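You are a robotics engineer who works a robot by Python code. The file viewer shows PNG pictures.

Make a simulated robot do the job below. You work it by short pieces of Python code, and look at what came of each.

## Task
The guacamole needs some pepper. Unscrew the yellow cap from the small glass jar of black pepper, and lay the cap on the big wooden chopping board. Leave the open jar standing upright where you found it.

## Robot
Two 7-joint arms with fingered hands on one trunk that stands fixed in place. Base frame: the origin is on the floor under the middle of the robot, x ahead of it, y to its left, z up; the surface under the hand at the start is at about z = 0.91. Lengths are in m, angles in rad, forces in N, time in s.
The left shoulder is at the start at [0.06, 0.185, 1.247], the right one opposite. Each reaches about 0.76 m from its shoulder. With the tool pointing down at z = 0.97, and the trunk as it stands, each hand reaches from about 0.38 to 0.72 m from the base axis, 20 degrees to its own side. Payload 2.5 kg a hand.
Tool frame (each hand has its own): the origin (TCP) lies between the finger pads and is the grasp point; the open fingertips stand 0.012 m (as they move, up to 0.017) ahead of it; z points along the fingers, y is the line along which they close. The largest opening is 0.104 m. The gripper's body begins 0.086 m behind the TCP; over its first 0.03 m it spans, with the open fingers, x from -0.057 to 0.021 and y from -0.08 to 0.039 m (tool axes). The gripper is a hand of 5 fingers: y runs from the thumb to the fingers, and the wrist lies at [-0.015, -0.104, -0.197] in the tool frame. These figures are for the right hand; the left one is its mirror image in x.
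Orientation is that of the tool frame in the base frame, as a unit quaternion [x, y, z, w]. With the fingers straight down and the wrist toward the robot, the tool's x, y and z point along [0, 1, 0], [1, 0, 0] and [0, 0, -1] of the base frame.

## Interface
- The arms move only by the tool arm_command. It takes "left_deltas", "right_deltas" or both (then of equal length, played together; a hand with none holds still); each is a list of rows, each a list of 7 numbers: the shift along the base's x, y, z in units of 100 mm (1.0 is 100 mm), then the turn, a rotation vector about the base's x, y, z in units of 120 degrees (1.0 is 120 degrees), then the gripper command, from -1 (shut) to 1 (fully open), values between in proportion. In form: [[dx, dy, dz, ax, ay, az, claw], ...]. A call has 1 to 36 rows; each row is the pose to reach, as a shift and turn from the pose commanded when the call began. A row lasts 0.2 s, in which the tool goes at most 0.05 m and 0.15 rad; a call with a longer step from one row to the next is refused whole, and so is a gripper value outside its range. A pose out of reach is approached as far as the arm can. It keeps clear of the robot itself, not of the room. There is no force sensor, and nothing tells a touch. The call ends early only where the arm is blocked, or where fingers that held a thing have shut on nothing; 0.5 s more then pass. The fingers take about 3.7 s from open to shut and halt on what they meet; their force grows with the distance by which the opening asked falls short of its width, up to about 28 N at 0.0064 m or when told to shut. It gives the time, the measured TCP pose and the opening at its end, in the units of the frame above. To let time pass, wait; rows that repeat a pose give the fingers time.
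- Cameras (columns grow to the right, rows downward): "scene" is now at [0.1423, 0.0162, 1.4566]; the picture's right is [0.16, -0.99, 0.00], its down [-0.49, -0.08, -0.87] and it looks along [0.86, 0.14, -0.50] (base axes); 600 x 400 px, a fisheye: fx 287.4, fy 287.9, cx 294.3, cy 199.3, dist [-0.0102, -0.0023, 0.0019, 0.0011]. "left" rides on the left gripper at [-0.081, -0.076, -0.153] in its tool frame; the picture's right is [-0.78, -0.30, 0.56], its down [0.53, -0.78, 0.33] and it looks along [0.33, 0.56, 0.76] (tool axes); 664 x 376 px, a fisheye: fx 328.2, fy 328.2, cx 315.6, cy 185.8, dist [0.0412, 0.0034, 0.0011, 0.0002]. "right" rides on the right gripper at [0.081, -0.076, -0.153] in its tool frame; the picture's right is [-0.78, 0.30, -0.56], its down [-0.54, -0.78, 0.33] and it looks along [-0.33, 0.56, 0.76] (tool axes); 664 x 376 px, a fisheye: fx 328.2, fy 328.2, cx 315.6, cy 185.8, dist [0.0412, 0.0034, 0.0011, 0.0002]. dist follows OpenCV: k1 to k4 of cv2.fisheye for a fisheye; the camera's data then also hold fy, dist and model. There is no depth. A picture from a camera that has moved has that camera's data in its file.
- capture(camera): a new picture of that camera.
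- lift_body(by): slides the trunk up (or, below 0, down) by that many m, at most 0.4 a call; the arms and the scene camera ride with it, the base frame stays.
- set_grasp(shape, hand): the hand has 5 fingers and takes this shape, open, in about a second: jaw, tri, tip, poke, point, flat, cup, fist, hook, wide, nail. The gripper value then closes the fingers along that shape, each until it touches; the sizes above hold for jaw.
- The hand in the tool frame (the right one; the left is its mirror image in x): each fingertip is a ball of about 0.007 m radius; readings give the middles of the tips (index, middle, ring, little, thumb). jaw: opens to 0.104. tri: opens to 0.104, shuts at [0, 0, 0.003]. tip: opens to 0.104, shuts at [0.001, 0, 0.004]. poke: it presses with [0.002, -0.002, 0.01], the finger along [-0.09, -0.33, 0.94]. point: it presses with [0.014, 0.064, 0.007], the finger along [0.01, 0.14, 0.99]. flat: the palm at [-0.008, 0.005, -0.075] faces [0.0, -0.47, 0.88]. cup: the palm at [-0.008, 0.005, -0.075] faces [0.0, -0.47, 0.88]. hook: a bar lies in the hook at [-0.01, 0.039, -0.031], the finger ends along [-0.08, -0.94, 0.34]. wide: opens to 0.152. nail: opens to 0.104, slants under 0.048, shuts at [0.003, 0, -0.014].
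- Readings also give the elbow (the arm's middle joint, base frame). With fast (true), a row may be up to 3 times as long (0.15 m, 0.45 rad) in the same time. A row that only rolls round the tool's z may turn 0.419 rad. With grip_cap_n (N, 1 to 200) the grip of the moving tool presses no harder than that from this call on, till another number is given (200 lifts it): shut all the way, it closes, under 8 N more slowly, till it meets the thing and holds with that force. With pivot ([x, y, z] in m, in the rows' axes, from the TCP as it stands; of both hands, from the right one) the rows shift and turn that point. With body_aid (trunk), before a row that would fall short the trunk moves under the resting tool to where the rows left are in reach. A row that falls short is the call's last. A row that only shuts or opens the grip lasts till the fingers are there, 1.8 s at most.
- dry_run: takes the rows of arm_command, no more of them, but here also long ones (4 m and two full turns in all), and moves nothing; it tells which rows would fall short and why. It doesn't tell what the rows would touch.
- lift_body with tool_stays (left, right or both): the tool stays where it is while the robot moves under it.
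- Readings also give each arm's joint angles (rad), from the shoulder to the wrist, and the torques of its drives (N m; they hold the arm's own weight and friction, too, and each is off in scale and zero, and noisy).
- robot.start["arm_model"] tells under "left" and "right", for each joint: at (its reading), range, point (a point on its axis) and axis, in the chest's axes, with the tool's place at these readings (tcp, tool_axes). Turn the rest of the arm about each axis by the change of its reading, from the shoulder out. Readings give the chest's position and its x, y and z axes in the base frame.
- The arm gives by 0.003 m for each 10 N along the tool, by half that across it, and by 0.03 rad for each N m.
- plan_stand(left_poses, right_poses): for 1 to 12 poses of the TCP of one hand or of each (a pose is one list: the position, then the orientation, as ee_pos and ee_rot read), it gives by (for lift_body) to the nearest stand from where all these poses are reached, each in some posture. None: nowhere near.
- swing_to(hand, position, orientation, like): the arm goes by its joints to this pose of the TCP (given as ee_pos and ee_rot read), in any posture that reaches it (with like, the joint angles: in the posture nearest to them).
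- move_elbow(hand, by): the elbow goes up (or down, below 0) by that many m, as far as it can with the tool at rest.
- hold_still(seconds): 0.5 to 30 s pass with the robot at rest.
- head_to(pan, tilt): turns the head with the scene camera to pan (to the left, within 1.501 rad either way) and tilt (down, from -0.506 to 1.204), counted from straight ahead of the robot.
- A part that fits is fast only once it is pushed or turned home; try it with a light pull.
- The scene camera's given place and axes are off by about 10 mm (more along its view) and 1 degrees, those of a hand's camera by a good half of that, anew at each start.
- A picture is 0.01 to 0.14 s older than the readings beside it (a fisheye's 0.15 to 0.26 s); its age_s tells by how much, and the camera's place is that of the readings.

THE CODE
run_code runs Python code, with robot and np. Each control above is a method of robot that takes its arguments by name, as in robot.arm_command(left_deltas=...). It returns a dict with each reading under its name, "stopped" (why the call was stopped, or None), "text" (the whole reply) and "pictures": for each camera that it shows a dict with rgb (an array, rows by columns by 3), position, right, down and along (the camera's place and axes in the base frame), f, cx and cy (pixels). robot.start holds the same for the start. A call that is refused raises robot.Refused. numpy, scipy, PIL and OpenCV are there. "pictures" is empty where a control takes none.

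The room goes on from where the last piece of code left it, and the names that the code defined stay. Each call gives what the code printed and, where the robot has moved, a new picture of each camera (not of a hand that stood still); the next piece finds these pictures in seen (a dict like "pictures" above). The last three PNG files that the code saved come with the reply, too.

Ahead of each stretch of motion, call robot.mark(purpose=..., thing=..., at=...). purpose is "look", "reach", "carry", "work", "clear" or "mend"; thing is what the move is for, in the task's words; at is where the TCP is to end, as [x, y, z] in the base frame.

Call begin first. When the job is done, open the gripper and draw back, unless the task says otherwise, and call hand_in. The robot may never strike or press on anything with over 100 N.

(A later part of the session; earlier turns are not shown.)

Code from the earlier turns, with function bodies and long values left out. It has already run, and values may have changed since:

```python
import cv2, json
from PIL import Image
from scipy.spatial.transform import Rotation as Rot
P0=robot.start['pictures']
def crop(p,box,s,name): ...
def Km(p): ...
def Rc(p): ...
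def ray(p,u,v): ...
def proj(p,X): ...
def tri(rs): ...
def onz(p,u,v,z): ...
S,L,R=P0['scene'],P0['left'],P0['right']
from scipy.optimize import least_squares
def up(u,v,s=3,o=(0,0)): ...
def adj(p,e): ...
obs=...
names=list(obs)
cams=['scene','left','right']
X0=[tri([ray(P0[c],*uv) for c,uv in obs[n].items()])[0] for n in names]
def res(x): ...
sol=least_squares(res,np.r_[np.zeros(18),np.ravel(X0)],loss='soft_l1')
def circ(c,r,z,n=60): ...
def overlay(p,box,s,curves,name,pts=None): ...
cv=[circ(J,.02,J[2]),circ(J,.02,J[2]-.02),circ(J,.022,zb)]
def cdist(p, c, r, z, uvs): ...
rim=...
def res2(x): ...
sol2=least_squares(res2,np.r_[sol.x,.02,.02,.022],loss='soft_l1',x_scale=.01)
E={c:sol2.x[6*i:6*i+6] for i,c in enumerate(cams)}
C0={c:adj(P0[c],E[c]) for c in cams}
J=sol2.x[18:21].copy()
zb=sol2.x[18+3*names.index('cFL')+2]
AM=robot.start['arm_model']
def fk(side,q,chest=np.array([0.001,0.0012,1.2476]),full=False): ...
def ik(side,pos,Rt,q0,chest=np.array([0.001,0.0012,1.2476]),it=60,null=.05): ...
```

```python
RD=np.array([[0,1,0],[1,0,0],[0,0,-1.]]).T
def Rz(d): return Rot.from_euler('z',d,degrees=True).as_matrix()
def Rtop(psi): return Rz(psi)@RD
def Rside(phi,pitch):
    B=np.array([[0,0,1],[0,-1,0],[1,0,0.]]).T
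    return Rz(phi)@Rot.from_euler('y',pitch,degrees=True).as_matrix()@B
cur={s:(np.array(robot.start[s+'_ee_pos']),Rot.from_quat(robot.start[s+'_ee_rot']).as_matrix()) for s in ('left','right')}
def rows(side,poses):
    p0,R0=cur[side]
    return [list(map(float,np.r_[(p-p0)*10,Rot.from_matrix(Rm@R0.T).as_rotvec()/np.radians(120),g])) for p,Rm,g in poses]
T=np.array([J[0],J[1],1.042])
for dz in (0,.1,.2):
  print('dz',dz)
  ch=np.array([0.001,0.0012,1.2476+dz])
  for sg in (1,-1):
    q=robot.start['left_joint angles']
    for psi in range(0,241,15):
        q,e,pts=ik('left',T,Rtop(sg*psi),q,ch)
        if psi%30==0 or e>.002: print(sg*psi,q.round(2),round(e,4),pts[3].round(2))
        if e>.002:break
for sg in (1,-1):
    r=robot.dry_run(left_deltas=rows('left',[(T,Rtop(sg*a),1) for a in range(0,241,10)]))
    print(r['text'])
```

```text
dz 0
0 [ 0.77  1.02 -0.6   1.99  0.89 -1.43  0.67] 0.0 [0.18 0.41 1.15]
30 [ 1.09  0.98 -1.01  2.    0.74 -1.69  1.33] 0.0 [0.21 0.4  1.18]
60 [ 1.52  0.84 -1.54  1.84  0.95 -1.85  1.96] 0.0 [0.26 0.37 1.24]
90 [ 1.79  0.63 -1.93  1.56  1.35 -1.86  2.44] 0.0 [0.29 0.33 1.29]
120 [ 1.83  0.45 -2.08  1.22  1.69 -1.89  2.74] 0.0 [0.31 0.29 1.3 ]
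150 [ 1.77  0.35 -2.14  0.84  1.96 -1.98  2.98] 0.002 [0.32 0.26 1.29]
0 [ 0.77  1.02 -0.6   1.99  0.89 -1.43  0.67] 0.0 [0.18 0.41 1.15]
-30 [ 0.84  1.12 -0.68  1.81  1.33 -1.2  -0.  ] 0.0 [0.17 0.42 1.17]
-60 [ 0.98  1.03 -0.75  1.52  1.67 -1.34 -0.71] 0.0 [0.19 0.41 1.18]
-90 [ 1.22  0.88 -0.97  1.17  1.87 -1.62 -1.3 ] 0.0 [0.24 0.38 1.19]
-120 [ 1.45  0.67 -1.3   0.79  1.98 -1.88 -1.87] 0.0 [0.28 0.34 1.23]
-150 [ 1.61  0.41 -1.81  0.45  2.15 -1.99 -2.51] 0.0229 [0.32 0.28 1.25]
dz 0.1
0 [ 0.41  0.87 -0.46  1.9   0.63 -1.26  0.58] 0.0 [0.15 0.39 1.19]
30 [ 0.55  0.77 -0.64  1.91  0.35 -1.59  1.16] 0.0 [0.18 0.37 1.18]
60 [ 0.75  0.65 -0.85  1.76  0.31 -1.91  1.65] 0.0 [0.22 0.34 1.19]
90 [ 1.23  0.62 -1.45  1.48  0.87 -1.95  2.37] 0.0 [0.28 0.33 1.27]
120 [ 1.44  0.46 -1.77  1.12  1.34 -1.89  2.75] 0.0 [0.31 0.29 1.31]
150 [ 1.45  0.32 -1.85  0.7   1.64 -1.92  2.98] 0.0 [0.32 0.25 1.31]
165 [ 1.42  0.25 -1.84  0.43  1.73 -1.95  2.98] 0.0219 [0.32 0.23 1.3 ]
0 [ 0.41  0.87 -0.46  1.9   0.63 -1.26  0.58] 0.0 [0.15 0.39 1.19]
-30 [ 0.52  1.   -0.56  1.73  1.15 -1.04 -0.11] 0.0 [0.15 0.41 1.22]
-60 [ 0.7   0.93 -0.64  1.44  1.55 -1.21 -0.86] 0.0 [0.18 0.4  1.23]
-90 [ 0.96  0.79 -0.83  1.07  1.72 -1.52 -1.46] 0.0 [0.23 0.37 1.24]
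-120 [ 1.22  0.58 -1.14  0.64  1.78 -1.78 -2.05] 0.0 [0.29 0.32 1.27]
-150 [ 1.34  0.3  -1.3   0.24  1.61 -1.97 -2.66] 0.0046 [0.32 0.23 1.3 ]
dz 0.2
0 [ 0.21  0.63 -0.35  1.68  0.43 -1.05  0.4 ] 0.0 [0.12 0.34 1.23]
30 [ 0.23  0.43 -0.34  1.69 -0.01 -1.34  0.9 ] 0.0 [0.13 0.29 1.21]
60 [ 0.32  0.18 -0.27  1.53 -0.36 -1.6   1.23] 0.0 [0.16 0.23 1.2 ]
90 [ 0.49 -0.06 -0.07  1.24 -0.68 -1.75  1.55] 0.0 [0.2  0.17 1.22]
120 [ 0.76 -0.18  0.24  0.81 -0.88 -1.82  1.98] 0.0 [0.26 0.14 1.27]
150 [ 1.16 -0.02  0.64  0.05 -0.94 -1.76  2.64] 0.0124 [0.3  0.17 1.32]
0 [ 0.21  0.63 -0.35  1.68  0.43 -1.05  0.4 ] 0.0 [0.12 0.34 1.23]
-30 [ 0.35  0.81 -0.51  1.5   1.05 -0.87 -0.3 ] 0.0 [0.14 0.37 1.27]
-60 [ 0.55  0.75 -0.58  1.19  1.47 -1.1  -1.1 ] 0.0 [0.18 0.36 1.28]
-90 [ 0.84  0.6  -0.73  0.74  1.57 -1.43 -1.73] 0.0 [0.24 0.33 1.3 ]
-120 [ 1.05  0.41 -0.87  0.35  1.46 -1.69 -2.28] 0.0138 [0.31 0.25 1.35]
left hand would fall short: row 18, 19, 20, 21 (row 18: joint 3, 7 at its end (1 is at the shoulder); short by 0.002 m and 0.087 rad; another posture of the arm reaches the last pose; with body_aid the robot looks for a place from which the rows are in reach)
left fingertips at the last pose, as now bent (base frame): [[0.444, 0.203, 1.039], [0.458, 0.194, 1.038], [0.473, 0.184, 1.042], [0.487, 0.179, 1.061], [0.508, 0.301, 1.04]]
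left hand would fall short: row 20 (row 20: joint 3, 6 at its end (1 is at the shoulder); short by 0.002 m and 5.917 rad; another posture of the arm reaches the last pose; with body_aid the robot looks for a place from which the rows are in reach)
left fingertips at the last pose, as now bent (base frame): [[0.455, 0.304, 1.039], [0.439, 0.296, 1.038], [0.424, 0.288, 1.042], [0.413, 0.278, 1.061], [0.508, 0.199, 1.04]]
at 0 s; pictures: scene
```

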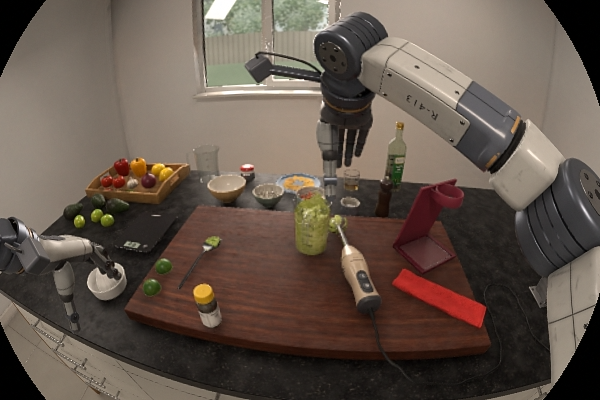

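```python
from scipy.spatial.transform import Slerp
def slerp(Ra,Rb,s): return Rot.from_rotvec(Rot.from_matrix(Rb@Ra.T).as_rotvec()*s).as_matrix()@Ra
def prof(n,ramp=.2):
    t=(np.arange(n)+.5)/n; v=np.minimum(1,np.minimum(t,1-t)/ramp); return np.cumsum(v)/v.sum()
def bez(ps,s):
    ps=[np.array(p,float) for p in ps]
    while len(ps)>1: ps=[a*(1-s)+b*s for a,b in zip(ps[:-1],ps[1:])]
    return ps[0]
for phi in (50,65,80,95):
    Rg=Rside(phi,10); G=np.array([J[0],J[1],1.004]); pre=G-.075*Rg[:,2]
    p0,R0=cur['right']
    ang=Rot.from_matrix(Rg@R0.T).magnitude()
    path=[(bez([p0,pre-.08*Rg[:,2]+[0,0,.06],pre],s),slerp(R0,Rg,s),1) for s in prof(22)]
    q=robot.start['right_joint angles']
    for i,(p,Rm,g) in enumerate(path):
        q,e,pts=ik('right',p,Rm,q,it=25)
        if i%5==1: print(phi,i,q.round(2),round(e,4),'elbow',pts[3].round(2),'wrist',pts[5].round(2))
    print(ang,robot.dry_run(right_deltas=rows('right',path+[(G,Rg,1)]))['text'])
```

```text
50 1 [ 2.06  0.15 -1.53  1.15 -1.72  1.5  -2.11] 0.0 elbow [ 0.3  -0.21  1.38] wrist [0.43 0.   1.46]
50 6 [ 2.02  0.3  -1.68  1.84 -1.97  1.29 -1.21] 0.0 elbow [ 0.3  -0.25  1.36] wrist [0.34 0.01 1.35]
50 11 [ 1.86  0.12 -1.91  2.1  -2.55  1.41 -0.28] 0.0 elbow [ 0.32 -0.2   1.32] wrist [0.26 0.04 1.22]
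50 16 [ 1.73 -0.29 -2.26  1.89 -2.82  1.61  0.5 ] 0.0 elbow [ 0.31 -0.09  1.27] wrist [0.22 0.08 1.1 ]
50 21 [ 1.55 -0.38 -2.4   1.62 -2.84  1.69  0.75] 0.0559 elbow [ 0.31 -0.07  1.23] wrist [0.24 0.1  1.04]
1.534430890937816 right hand would fall short: row 20, 21, 22, 23 (row 20: joint 2, 5 at its end (1 is at the shoulder); short by 0.006 m and 0.035 rad; the last pose is in reach with the trunk moved by -0.1 m; with body_aid the robot looks for a place from which the rows are in reach)
right fingertips at the last pose, as now bent (base frame): [[0.526, 0.215, 1.009], [0.525, 0.213, 0.992], [0.521, 0.208, 0.976], [0.505, 0.193, 0.965], [0.435, 0.289, 1.003]]
65 1 [ 2.06  0.15 -1.53  1.14 -1.72  1.5  -2.13] 0.0 elbow [ 0.3  -0.21  1.37] wrist [ 0.44 -0.    1.46]
65 6 [ 1.97  0.36 -1.65  1.78 -1.93  1.22 -1.38] 0.0 elbow [ 0.3  -0.26  1.35] wrist [ 0.36 -0.01  1.35]
65 11 [ 1.68  0.35 -1.76  2.08 -2.61  1.2  -0.62] 0.0 elbow [ 0.32 -0.26  1.27] wrist [ 0.3  -0.    1.22]
65 16 [ 2.05 -0.38 -2.55  1.95 -2.84  1.25  0.94] 0.0368 elbow [ 0.29 -0.07  1.35] wrist [0.27 0.03 1.11]
65 21 [ 1.76 -0.38 -2.55  1.74 -2.84  1.45  1.06] 0.0921 elbow [ 0.31 -0.07  1.28] wrist [0.27 0.05 1.05]
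1.4518487058631186 right hand would fall short: row 15, 16, 17, 18, 19, 20, 21, 22, 23 (row 15: joint 5 at its end (1 is at the shoulder); short by 0.011 m and 0.07 rad; another posture of the arm reaches the last pose; with body_aid the robot looks for a place from which the rows are in reach)
right fingertips at the last pose, as now bent (base frame): [[0.533, 0.228, 1.009], [0.533, 0.226, 0.992], [0.53, 0.22, 0.976], [0.519, 0.202, 0.965], [0.426, 0.276, 1.003]]
80 1 [ 2.05  0.15 -1.53  1.12 -1.71  1.5  -2.15] 0.0 elbow [ 0.3  -0.2   1.37] wrist [ 0.44 -0.    1.46]
80 6 [ 1.92  0.38 -1.62  1.68 -1.86  1.17 -1.56] 0.0 elbow [ 0.3  -0.27  1.34] wrist [ 0.39 -0.02  1.36]
80 11 [ 1.56  0.47 -1.62  1.95 -2.48  0.95 -0.98] 0.0 elbow [ 0.31 -0.29  1.24] wrist [ 0.35 -0.03  1.23]
80 16 [ 0.4   0.13 -0.79  1.87 -2.84  0.79 -1.59] 0.0461 elbow [ 0.18 -0.21  1.01] wrist [ 0.33 -0.02  1.11]
80 21 [ 0.12 -0.16 -0.54  1.66 -2.74  0.46 -2.14] 0.0 elbow [ 0.11 -0.13  0.99] wrist [0.33 0.   1.04]
1.4053090186468253 right hand would fall short: row 16, 17, 18, 19, 20, 21, 22, 23 (row 16: joint 5 at its end (1 is at the shoulder); short by 0.015 m and 0.087 rad; another posture of the arm reaches the last pose; with body_aid the robot looks for a place from which the rows are in reach)
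right fingertips at the last pose, as now bent (base frame): [[0.536, 0.243, 1.009], [0.537, 0.241, 0.992], [0.536, 0.234, 0.976], [0.53, 0.214, 0.965], [0.421, 0.261, 1.003]]
95 1 [ 2.05  0.15 -1.52  1.1  -1.71  1.49 -2.17] 0.0 elbow [ 0.3  -0.2   1.37] wrist [ 0.44 -0.    1.46]
95 6 [ 1.88  0.37 -1.58  1.54 -1.77  1.13 -1.76] 0.0 elbow [ 0.31 -0.26  1.33] wrist [ 0.42 -0.03  1.36]
95 11 [ 1.54  0.48 -1.57  1.75 -2.17  0.74 -1.38] 0.0 elbow [ 0.31 -0.29  1.24] wrist [ 0.41 -0.05  1.24]
95 16 [ 0.91  0.39 -1.23  1.64 -2.51  0.43 -1.45] 0.0 elbow [ 0.27 -0.27  1.1 ] wrist [ 0.4  -0.04  1.11]
95 21 [ 0.71  0.26 -1.13  1.43 -2.17  0.14 -1.91] 0.0 elbow [ 0.24 -0.24  1.05] wrist [ 0.4  -0.03  1.04]
1.3985304415339679 every row is in reach
right fingertips at the last pose, as now bent (base frame): [[0.536, 0.258, 1.009], [0.537, 0.257, 0.992], [0.538, 0.25, 0.976], [0.538, 0.228, 0.965], [0.42, 0.246, 1.003]]
at 0 s; pictures: scene
```

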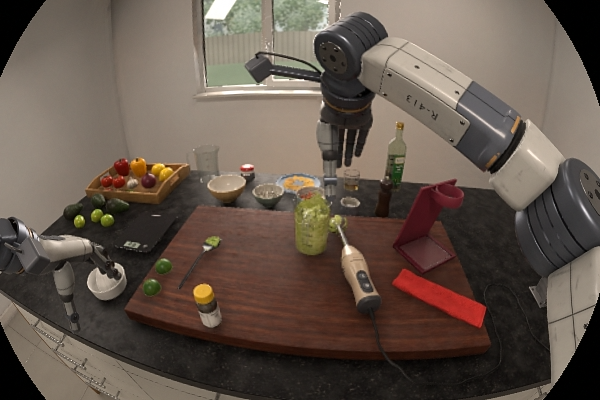

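```python
def gv(w): return float(np.clip(2*w/.104-1,-1,1))
def show(r,sides=('left','right')):
    print('t',r['time'],'stopped',r['stopped'],'chest',r.get('chest position'))
    for s in sides:
        for k in ('ee_pos','ee_rot','gripper_width','fingertips','joint angles','joint torques','elbow'): print(' ',s,k,np.asarray(r[s+'_'+k]).tolist())
PHI,PITCH=93,8
Rg=Rside(PHI,PITCH); G=np.array([J[0],J[1],1.004]); preR=G-.07*Rg[:,2]+[0,0,.012]
preL=np.array([J[0],J[1],1.105]); PS0=-115
robot.mark(purpose='reach',thing='yellow cap of the pepper jar',at=preL.tolist())
r=robot.set_grasp(shape='tri',hand='left'); show(r,['left'])
pr=prof(18)
p0,R0=cur['right']; pathR=[(bez([p0,preR-.07*Rg[:,2]+[0,0,.05],preR],s),slerp(R0,Rg,s),1) for s in pr]
p0,R0=cur['left']; pathL=[(bez([p0,preL+[0,0,.05],preL],s),Rtop(PS0*s),gv(.104-.034*s)) for s in pr]
print(robot.dry_run(left_deltas=rows('left',pathL),right_deltas=rows('right',pathR))['text'])
```

```text
t 0.9 stopped None chest [0.001, 0.0012, 1.2476]
  left ee_pos [0.3195, 0.3459, 1.1637]
  left ee_rot [0.707, 0.707, 0.0, 0.0]
  left gripper_width 0.1021
  left fingertips [[-0.0077, 0.0579, 0.0029], [0.0091, 0.0589, 0.0042], [0.0257, -0.0084, -0.0496], [0.0361, -0.0086, -0.0558], [-0.0002, -0.0588, 0.0029]]
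  left joint angles [0.051, 1.155, 0.81, 2.265, 1.407, -1.915, 0.394]
  left joint torques [3.18, 7.88, 3.08, 0.01, -0.32, 0.69, 0.0]
  left elbow [0.0799, 0.4357, 1.156]
every row is in reach
left fingertips at the last pose, as now bent (base frame): [[0.447, 0.201, 1.102], [0.462, 0.193, 1.101], [0.504, 0.247, 1.156], [0.515, 0.243, 1.161], [0.503, 0.304, 1.103]]
right fingertips at the last pose, as now bent (base frame): [[0.54, 0.187, 1.031], [0.541, 0.186, 1.014], [0.541, 0.179, 0.998], [0.54, 0.158, 0.985], [0.423, 0.179, 1.025]]
at 1 s; pictures: scene
```

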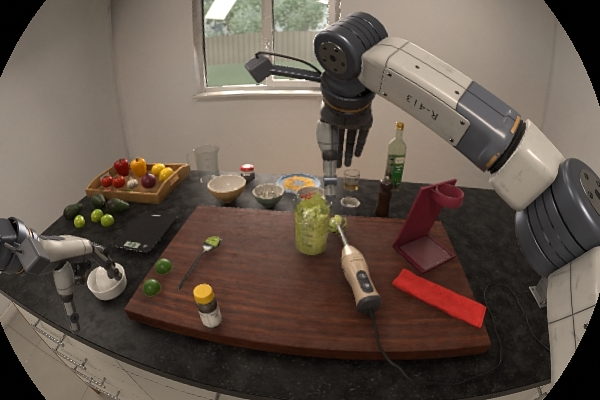

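```python
LOG=[]
def go(left=None,right=None,**kw):
    a={}
    if left is not None:a['left_deltas']=rows('left',left)
    if right is not None:a['right_deltas']=rows('right',right)
    r=robot.arm_command(**a,**kw)
    for s,pa in (('left',left),('right',right)):
        if pa is not None:
            cur[s]=(np.array(pa[-1][0]),pa[-1][1])
            m=np.array(r[s+'_ee_pos']);Rm=Rot.from_quat(r[s+'_ee_rot']).as_matrix()
            print(s,'off mm',(m-cur[s][0])*1000,'deg',np.degrees(Rot.from_matrix(Rm@cur[s][1].T).as_rotvec()))
    LOG.append(r); return r
robot.mark(purpose='reach',thing='pepper jar (right hand) and its yellow cap (left hand)',at=preR.tolist())
r=go(pathL,pathR); print(r['text'])
```

```text
left off mm [-0.4086  0.2161 -0.9   ] deg [0.0248 0.1119 0.0419]
right off mm [-0.2365  0.3398 -1.8421] deg [-0.2665  0.2089  0.0869]
time: 5.0
left_ee_pos: [0.478, 0.2496, 1.1041]
left_ee_rot: [0.976, -0.216, -0.001, 0.0]
left_gripper_width: 0.0725
left_shape: tri
left_fingertips: [[-0.0084, 0.042, 0.0041], [0.0101, 0.0416, 0.0032], [0.0251, -0.0075, -0.0557], [0.037, -0.0081, -0.0619], [0.0004, -0.0441, 0.003]]
left_joint angles: [-1.166, 2.527, 0.796, 0.812, 2.768, -1.707, -1.976]
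left_joint torques: [10.86, 1.68, 3.24, -1.82, 0.51, -0.26, 0.04]
left_elbow: [0.2747, 0.3285, 1.325]
right_ee_pos: [0.4818, 0.1805, 1.0239]
right_ee_rot: [0.521, 0.548, 0.449, -0.476]
right_gripper_width: 0.1039
right_shape: jaw
right_fingertips: [[0.0059, 0.0582, 0.0032], [-0.0108, 0.0593, 0.0042], [-0.0277, 0.0585, 0.0001], [-0.0418, 0.0569, -0.0187], [0.0003, -0.0584, 0.0022]]
right_joint angles: [0.712, 0.262, -1.154, 1.464, -2.717, 0.131, -1.333]
right_joint torques: [9.22, -2.31, 4.77, 4.78, -0.24, -0.91, -0.09]
right_elbow: [0.2422, -0.239, 1.049]
left joints allow a turn about the tool's z of: [0.0, -1.745]
right joints allow a turn about the tool's z of: [2.094, -1.222]
trunk travel left (down, up): [-0.642, 0.298]
chest position: [0.001, 0.0012, 1.2474]
chest axes: [[1.0, 0.0, 0.0], [0.0, 1.0, 0.0], [0.0, 0.0, 1.0]]
head pan, tilt: [0.157, 0.522]
at 5 s; pictures: scene, right, left
```

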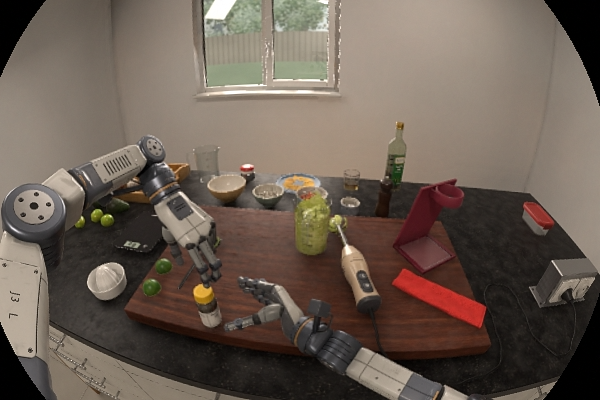

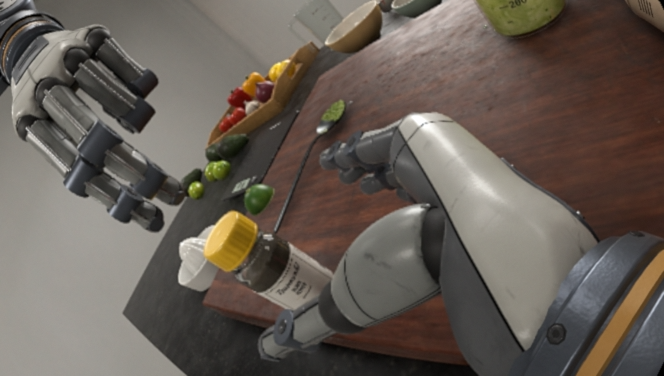

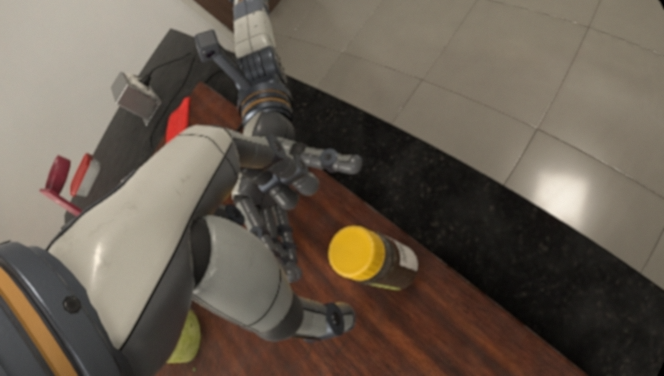

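```python
P1=dict(seen)
C1={c:adj(P1[c],E[c]) for c in cams}
cv=[circ(J,.0193,J[2]),circ(J,.0193,J[2]-.0205),circ(J,.022,zb)]
overlay(C1['left'],(310,205,440,305),8,cv,'b.png');overlay(C1['right'],(190,195,350,325),7,cv,'c.png')
T=np.array([J[0],J[1],1.044])
print(robot.dry_run(left_deltas=rows('left',[(T+[0,0,h],Rtop(PS0),.3) for h in (.04,.02,0)]+[(T,Rtop(a),.3) for a in np.arange(PS0+8,151,8)]))['text'])
print(robot.dry_run(right_deltas=rows('right',[(preR+(G-preR)*s,Rg,1) for s in (.3,.6,1)]))['text'])
```

```text
left hand would fall short: row 2, 3, 4, 26, 27, 28, 29, 30, 31, 32, 33, 34, 35, 36 (row 2: joint 1, 2, 5 at its end (1 is at the shoulder); short by 0.011 m and 0.0 rad; another posture of the arm reaches the last pose; with body_aid the robot looks for a place from which the rows are in reach)
left fingertips at the last pose, as now bent (base frame): [[0.447, 0.279, 1.04], [0.438, 0.264, 1.04], [0.472, 0.225, 1.099], [0.467, 0.215, 1.106], [0.515, 0.228, 1.041]]
every row is in reach
right fingertips at the last pose, as now bent (base frame): [[0.536, 0.256, 1.009], [0.537, 0.255, 0.992], [0.538, 0.249, 0.976], [0.537, 0.228, 0.964], [0.42, 0.248, 1.003]]
at 5 s; pictures: scene, b.png, c.png
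```

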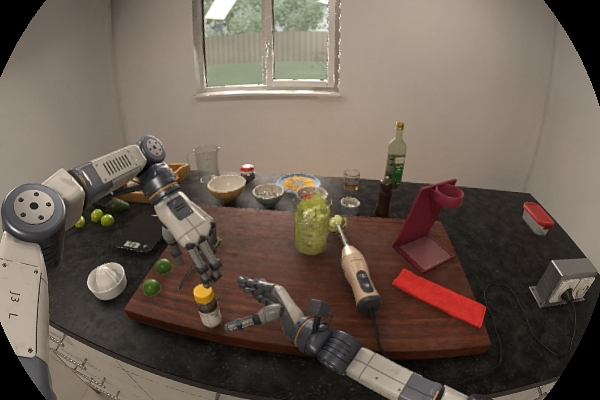

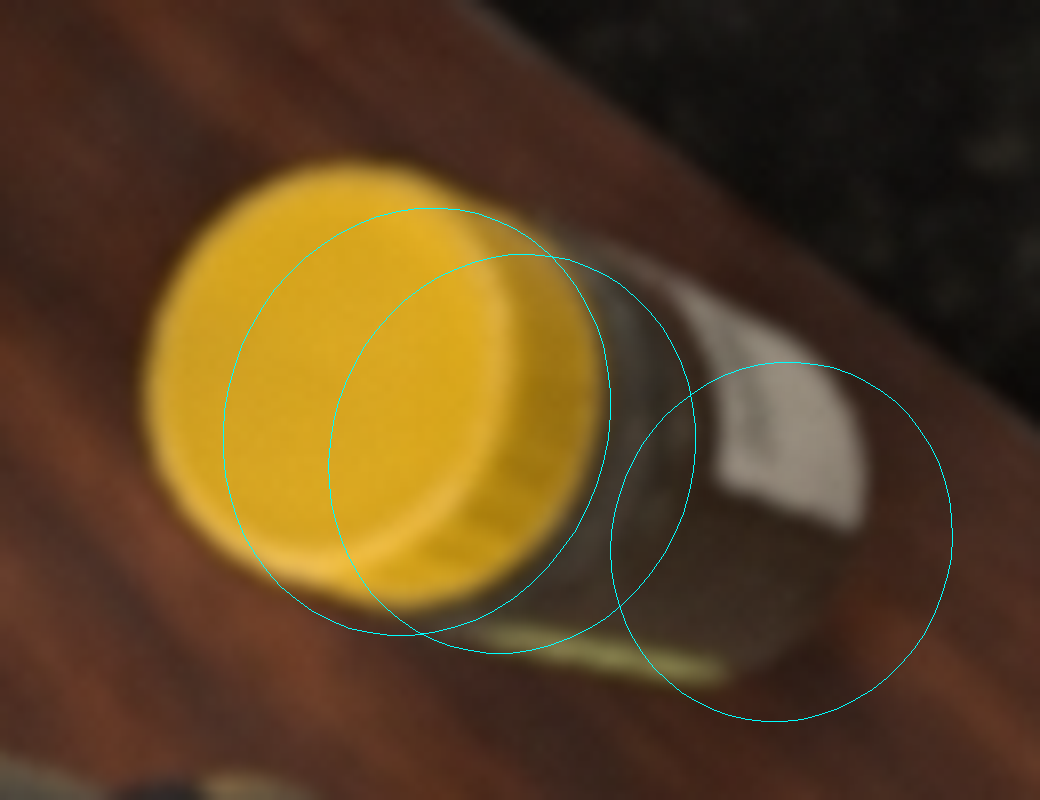

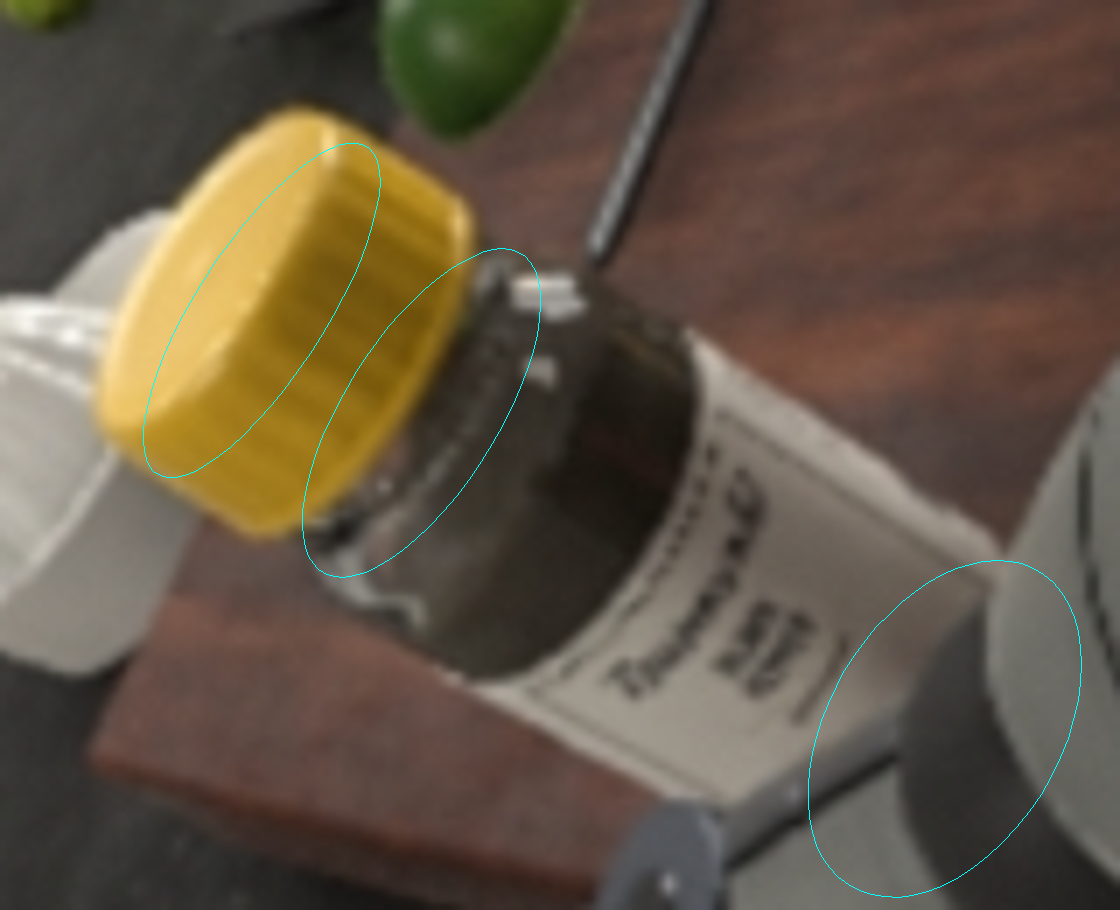

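```python
def tips(r,s): return np.array(r[s+'_ee_pos'])+np.array(r[s+'_fingertips'])@Rot.from_quat(r[s+'_ee_rot']).as_matrix().T
r1=LOG[-1]
for k in cams:
    h,w=P1[k]['rgb'].shape[:2]
    overlay(C1[k],(0,0,w,h),3,[],k+'.png',pts=np.r_[tips(r1,'left'),tips(r1,'right')])
```

```text
at 5 s; pictures: scene.png, left.png, right.png
```

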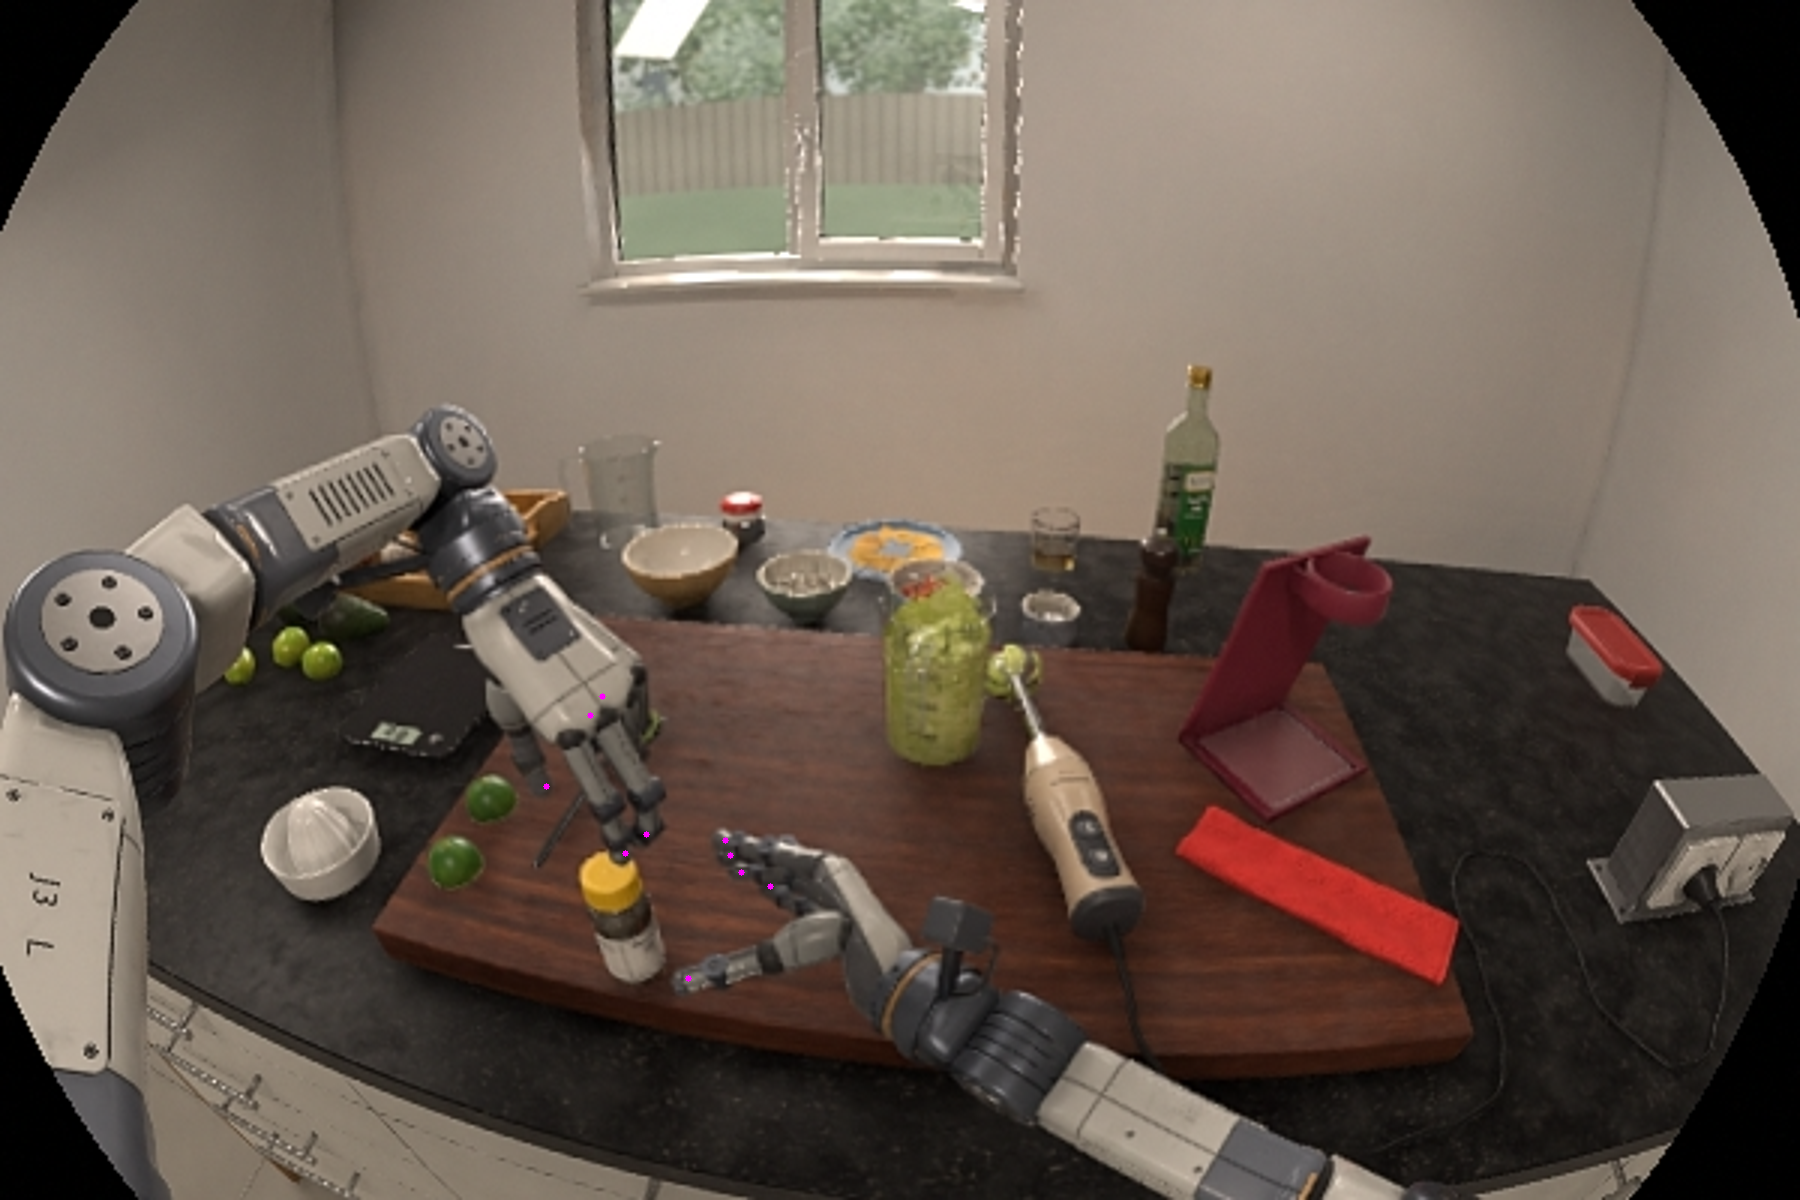

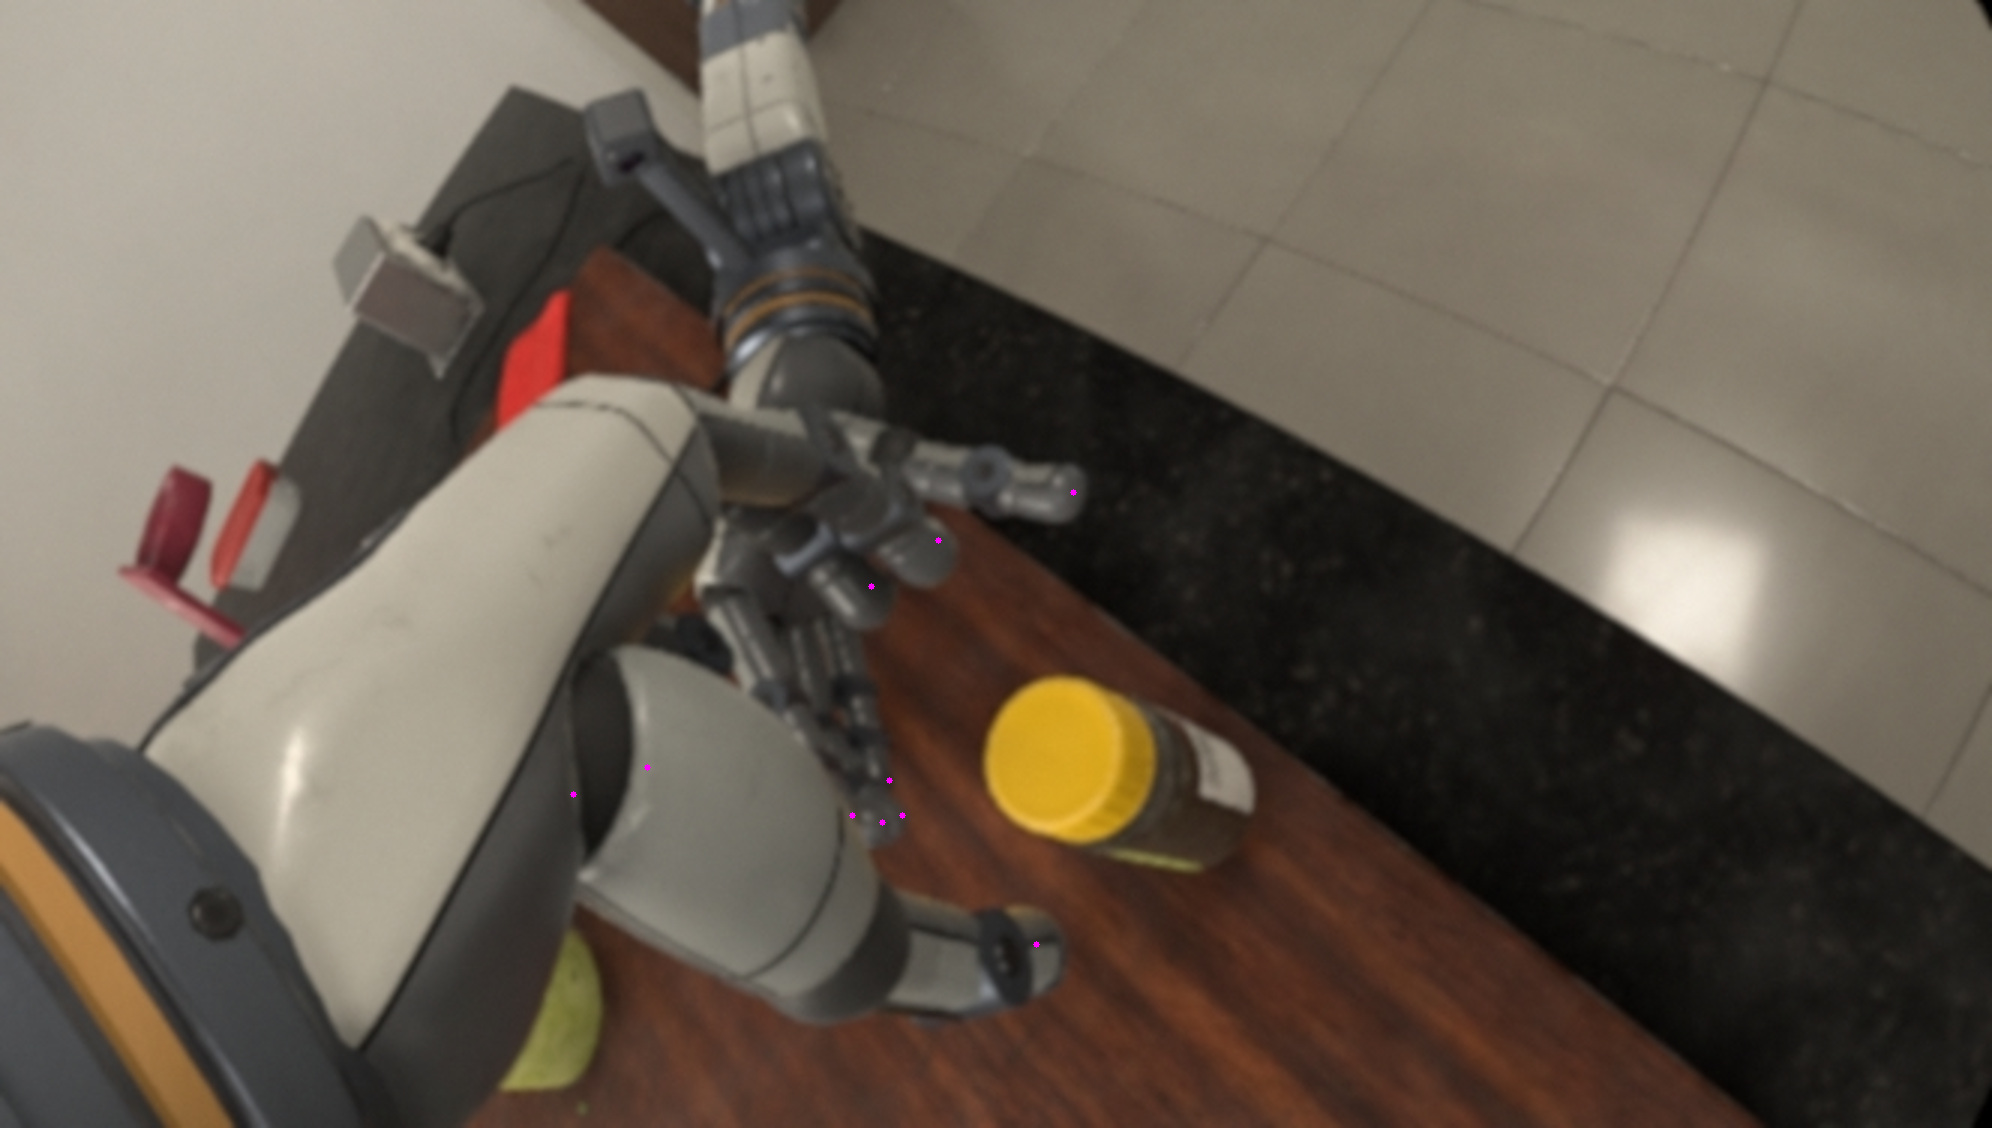

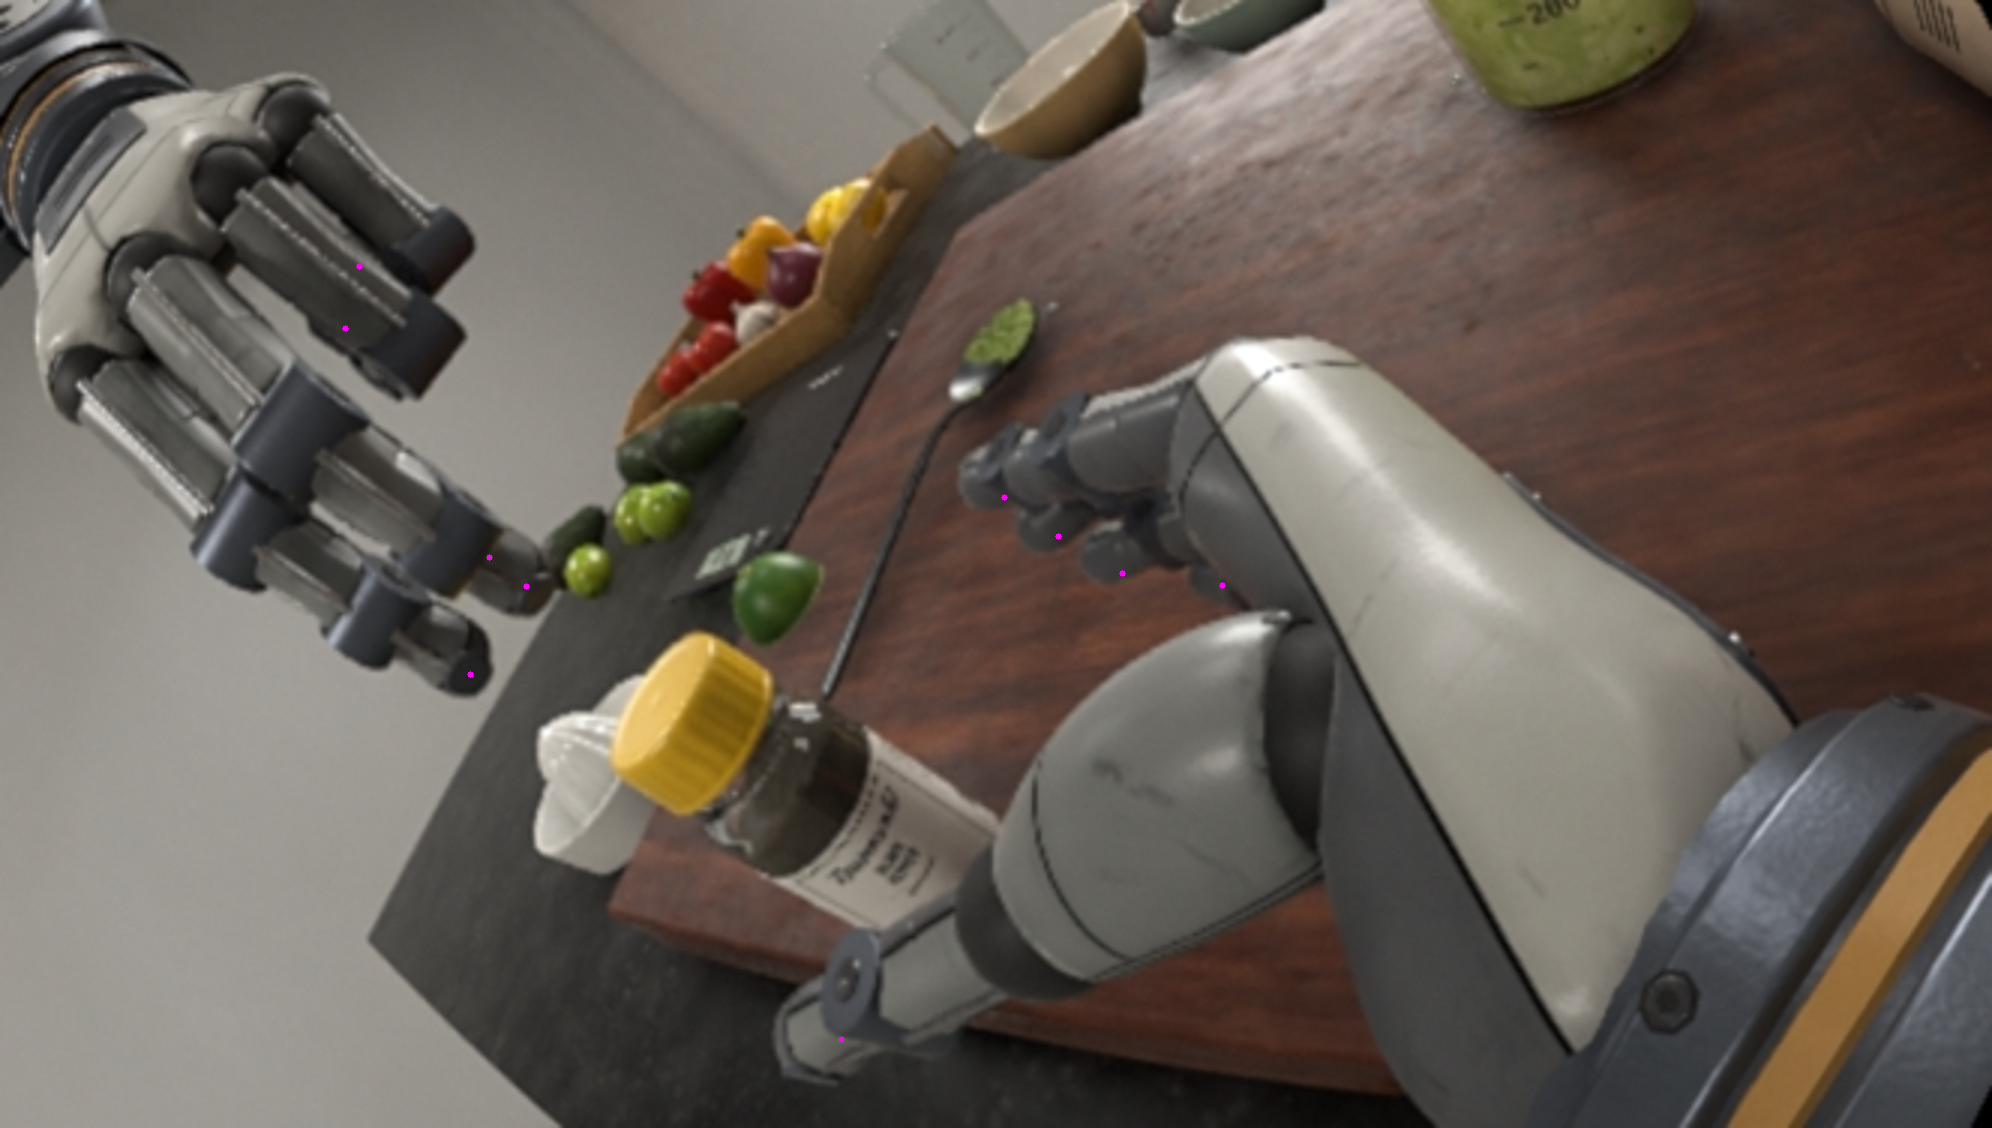

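```python
V={'scene':(P0['scene'],'scene'),'left':(P0['left'],'left'),'right':(P0['right'],'right'),'l1':(P1['left'],'left'),'r1':(P1['right'],'right')}
obs['spend']['r1']=up(826,698); obs['guac']['r1']=up(1002,333); obs['neck']['r1']=up(955,405)
obs['cFL']['r1']=up(608,906); obs['cBL']['r1']=up(955,233); obs['onion']['r1']=up(795,275); obs['garlic']['r1']=up(757,322)
obs['cFR']={'scene':up(1473,1034),'l1':up(604,243)}
obs['cl3']={'scene':up(1443,983),'l1':up(570,291)}
obs['crumb']={'right':up(614,376),'l1':up(581,1108),'r1':up(1456,81)}
obs['sock']={'scene':up(1587,860),'l1':up(440,376)}
obs['tom']={'scene':up(238,665),'r1':up(588,571)}
rim['l1']={'top':[up(u,v,8,(310,205)) for u,v in [(143,390),(175,270),(250,192),(350,160),(175,500),(240,563),(515,350),(470,495),(390,565)]],
 'low':[up(u,v,8,(310,205)) for u,v in [(600,380),(580,290),(572,490),(500,572),(410,607)]],'foot':[up(u,v,8,(310,205)) for u,v in [(868,490),(850,410)]]}
rim['r1']={'top':[up(u,v,7,(190,195)) for u,v in [(97,390),(120,298),(175,205),(240,135),(300,106),(290,255),(220,365)]],
 'low':[up(u,v,7,(190,195)) for u,v in [(475,235),(455,325),(400,430),(330,505),(265,537)]],'foot':[]}
tl,tr=tips(r1,'left'),tips(r1,'right')
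known=[('l1',tl[0],up(925,555),2),('l1',tl[1],up(862,600),2),('l1',tl[4],up(1026,950),3),('l1',tr[4],up(1062,494),2),
 ('r1',tr[0],up(987,481),2),('r1',tr[1],up(1044,525),2),('r1',tr[2],up(1107,558),2),('r1',tl[0],up(462,664),2),('r1',tl[1],up(524,585),2),('r1',tr[4],up(822,1035),4),
 ('scene',tr[4],up(685,981),1),('scene',tr[0],up(724,840),1),('scene',tl[4],up(540,785),1),('scene',tl[0],up(622,852),1)]
def fit():
    global names,E,J,zb,rc,hc,rj,PT
    names=list(obs)
    X0=[tri([ray(adj(V[c][0],E[V[c][1]]),*uv) for c,uv in obs[n].items()])[0] for n in names]
    def f(x):
        r=[];C={v:adj(p,x[6*cams.index(c):6*cams.index(c)+6]) for v,(p,c) in V.items()}
        for i,c in enumerate(cams):
            s=1 if c=='scene' else .55
            r+=list(x[6*i:6*i+3]/(np.array([.007,.007,.012])*s))+list(x[6*i+3:6*i+6]/(.014*s))
        g=lambda n:x[18+3*names.index(n):21+3*names.index(n)]
        for n in names:
            for c,uv in obs[n].items(): r+=list((proj(C[c],g(n))[0]-uv)/.7)
        for v,X,uv,sd in known: r+=list((proj(C[v],X)[0]-uv)/sd)
        zb=g('cFL')[2]
        r+=[(zb-g('cBL')[2])/.001,(zb-g('cFR')[2])/.001,(zb+.002-g('crumb')[2])/.001,(g('cFLb')[2]-.91)/.006]+list((g('cFL')[:2]-g('cFLb')[:2])/.001)
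        Jx=g('cap');rc,h,rj=x[-3:]
        for c in rim:
            r+=list(np.array(cdist(C[c],Jx,rc,Jx[2],np.array(rim[c]['top']))+cdist(C[c],Jx,rc,Jx[2]-h,np.array(rim[c]['low']))+cdist(C[c],Jx,rj,zb+.003,np.array(rim[c]['foot'])))/.8)
        return np.array(r)
    s=least_squares(f,np.r_[np.concatenate([E[c] for c in cams]),np.ravel(X0),.019,.02,.022],loss='soft_l1',x_scale=.01)
    E={c:s.x[6*i:6*i+6] for i,c in enumerate(cams)}
    PT={n:s.x[18+3*j:21+3*j] for j,n in enumerate(names)}
    J=PT['cap'].copy();zb=PT['cFL'][2];rc,hc,rj=s.x[-3:]
    print(s.cost,s.x[:18].reshape(3,6),'\nJ',J,'zb',zb,s.x[-3:],'sd',np.sqrt(np.diag(np.linalg.inv(s.jac.T@s.jac)))[18:21])
fit(); print(PT)
C1={c:adj(P1[c],E[c]) for c in cams}
cv=[circ(J,rc,J[2]),circ(J,rc,J[2]-hc),circ(J,rj,zb),circ(J,rj,J[2]-.03)]
overlay(C1['left'],(310,205,440,305),8,cv,'b.png');overlay(C1['right'],(190,195,350,325),7,cv,'c.png')
```

```text
33.3123073369229 [[-0.0006 -0.005  -0.0032  0.0004  0.0169  0.0146]
 [ 0.0018 -0.0005 -0.0026 -0.0004 -0.0046 -0.0021]
 [ 0.0022  0.0014  0.0028 -0.0059  0.0059 -0.0045]] 
J [0.4753 0.2437 1.0543] zb 0.9517389072487548 [0.0192 0.0185 0.0206] sd [0.0005 0.0004 0.0006]
{'cap': array([0.4753, 0.2437, 1.0543]), 'spend': array([0.5503, 0.3636, 0.9514]), 'guac': array([0.7413, 0.3372, 0.9611]), 'neck': array([0.6936, 0.345 , 0.9625]), 'cFL': array([0.4475, 0.4763, 0.9517]), 'cFLb': array([0.4473, 0.4764, 0.9134]), 'cBL': array([0.9358, 0.4765, 0.9521]), 'oilcap': array([ 1.238 , -0.2494,  1.1903]), 'b1': array([ 0.6095, -0.0721,  1.0048]), 'b2': array([ 0.5782, -0.0797,  1.0064]), 'cl1': array([ 0.6961, -0.1958,  0.9516]), 'cl2': array([ 0.6331, -0.1529,  0.96  ]), 'onion': array([1.1047, 0.8138, 0.9555]), 'garlic': array([1.106 , 0.9193, 0.9379]), 'stand': array([ 0.788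 , -0.1792,  0.9543]), 'salt': array([ 1.0176, -0.0575,  0.9604]), 'cFR': array([ 0.4434, -0.3763,  0.9517]), 'cl3': array([ 0.4876, -0.3575,  0.9607]), 'crumb': array([0.7867, 0.11  , 0.953 ]), 'sock': array([ 0.6501, -0.6294,  0.9175]), 'tom': array([0.7664, 0.9692, 0.9368])}
at 5 s; pictures: b.png, c.png
```

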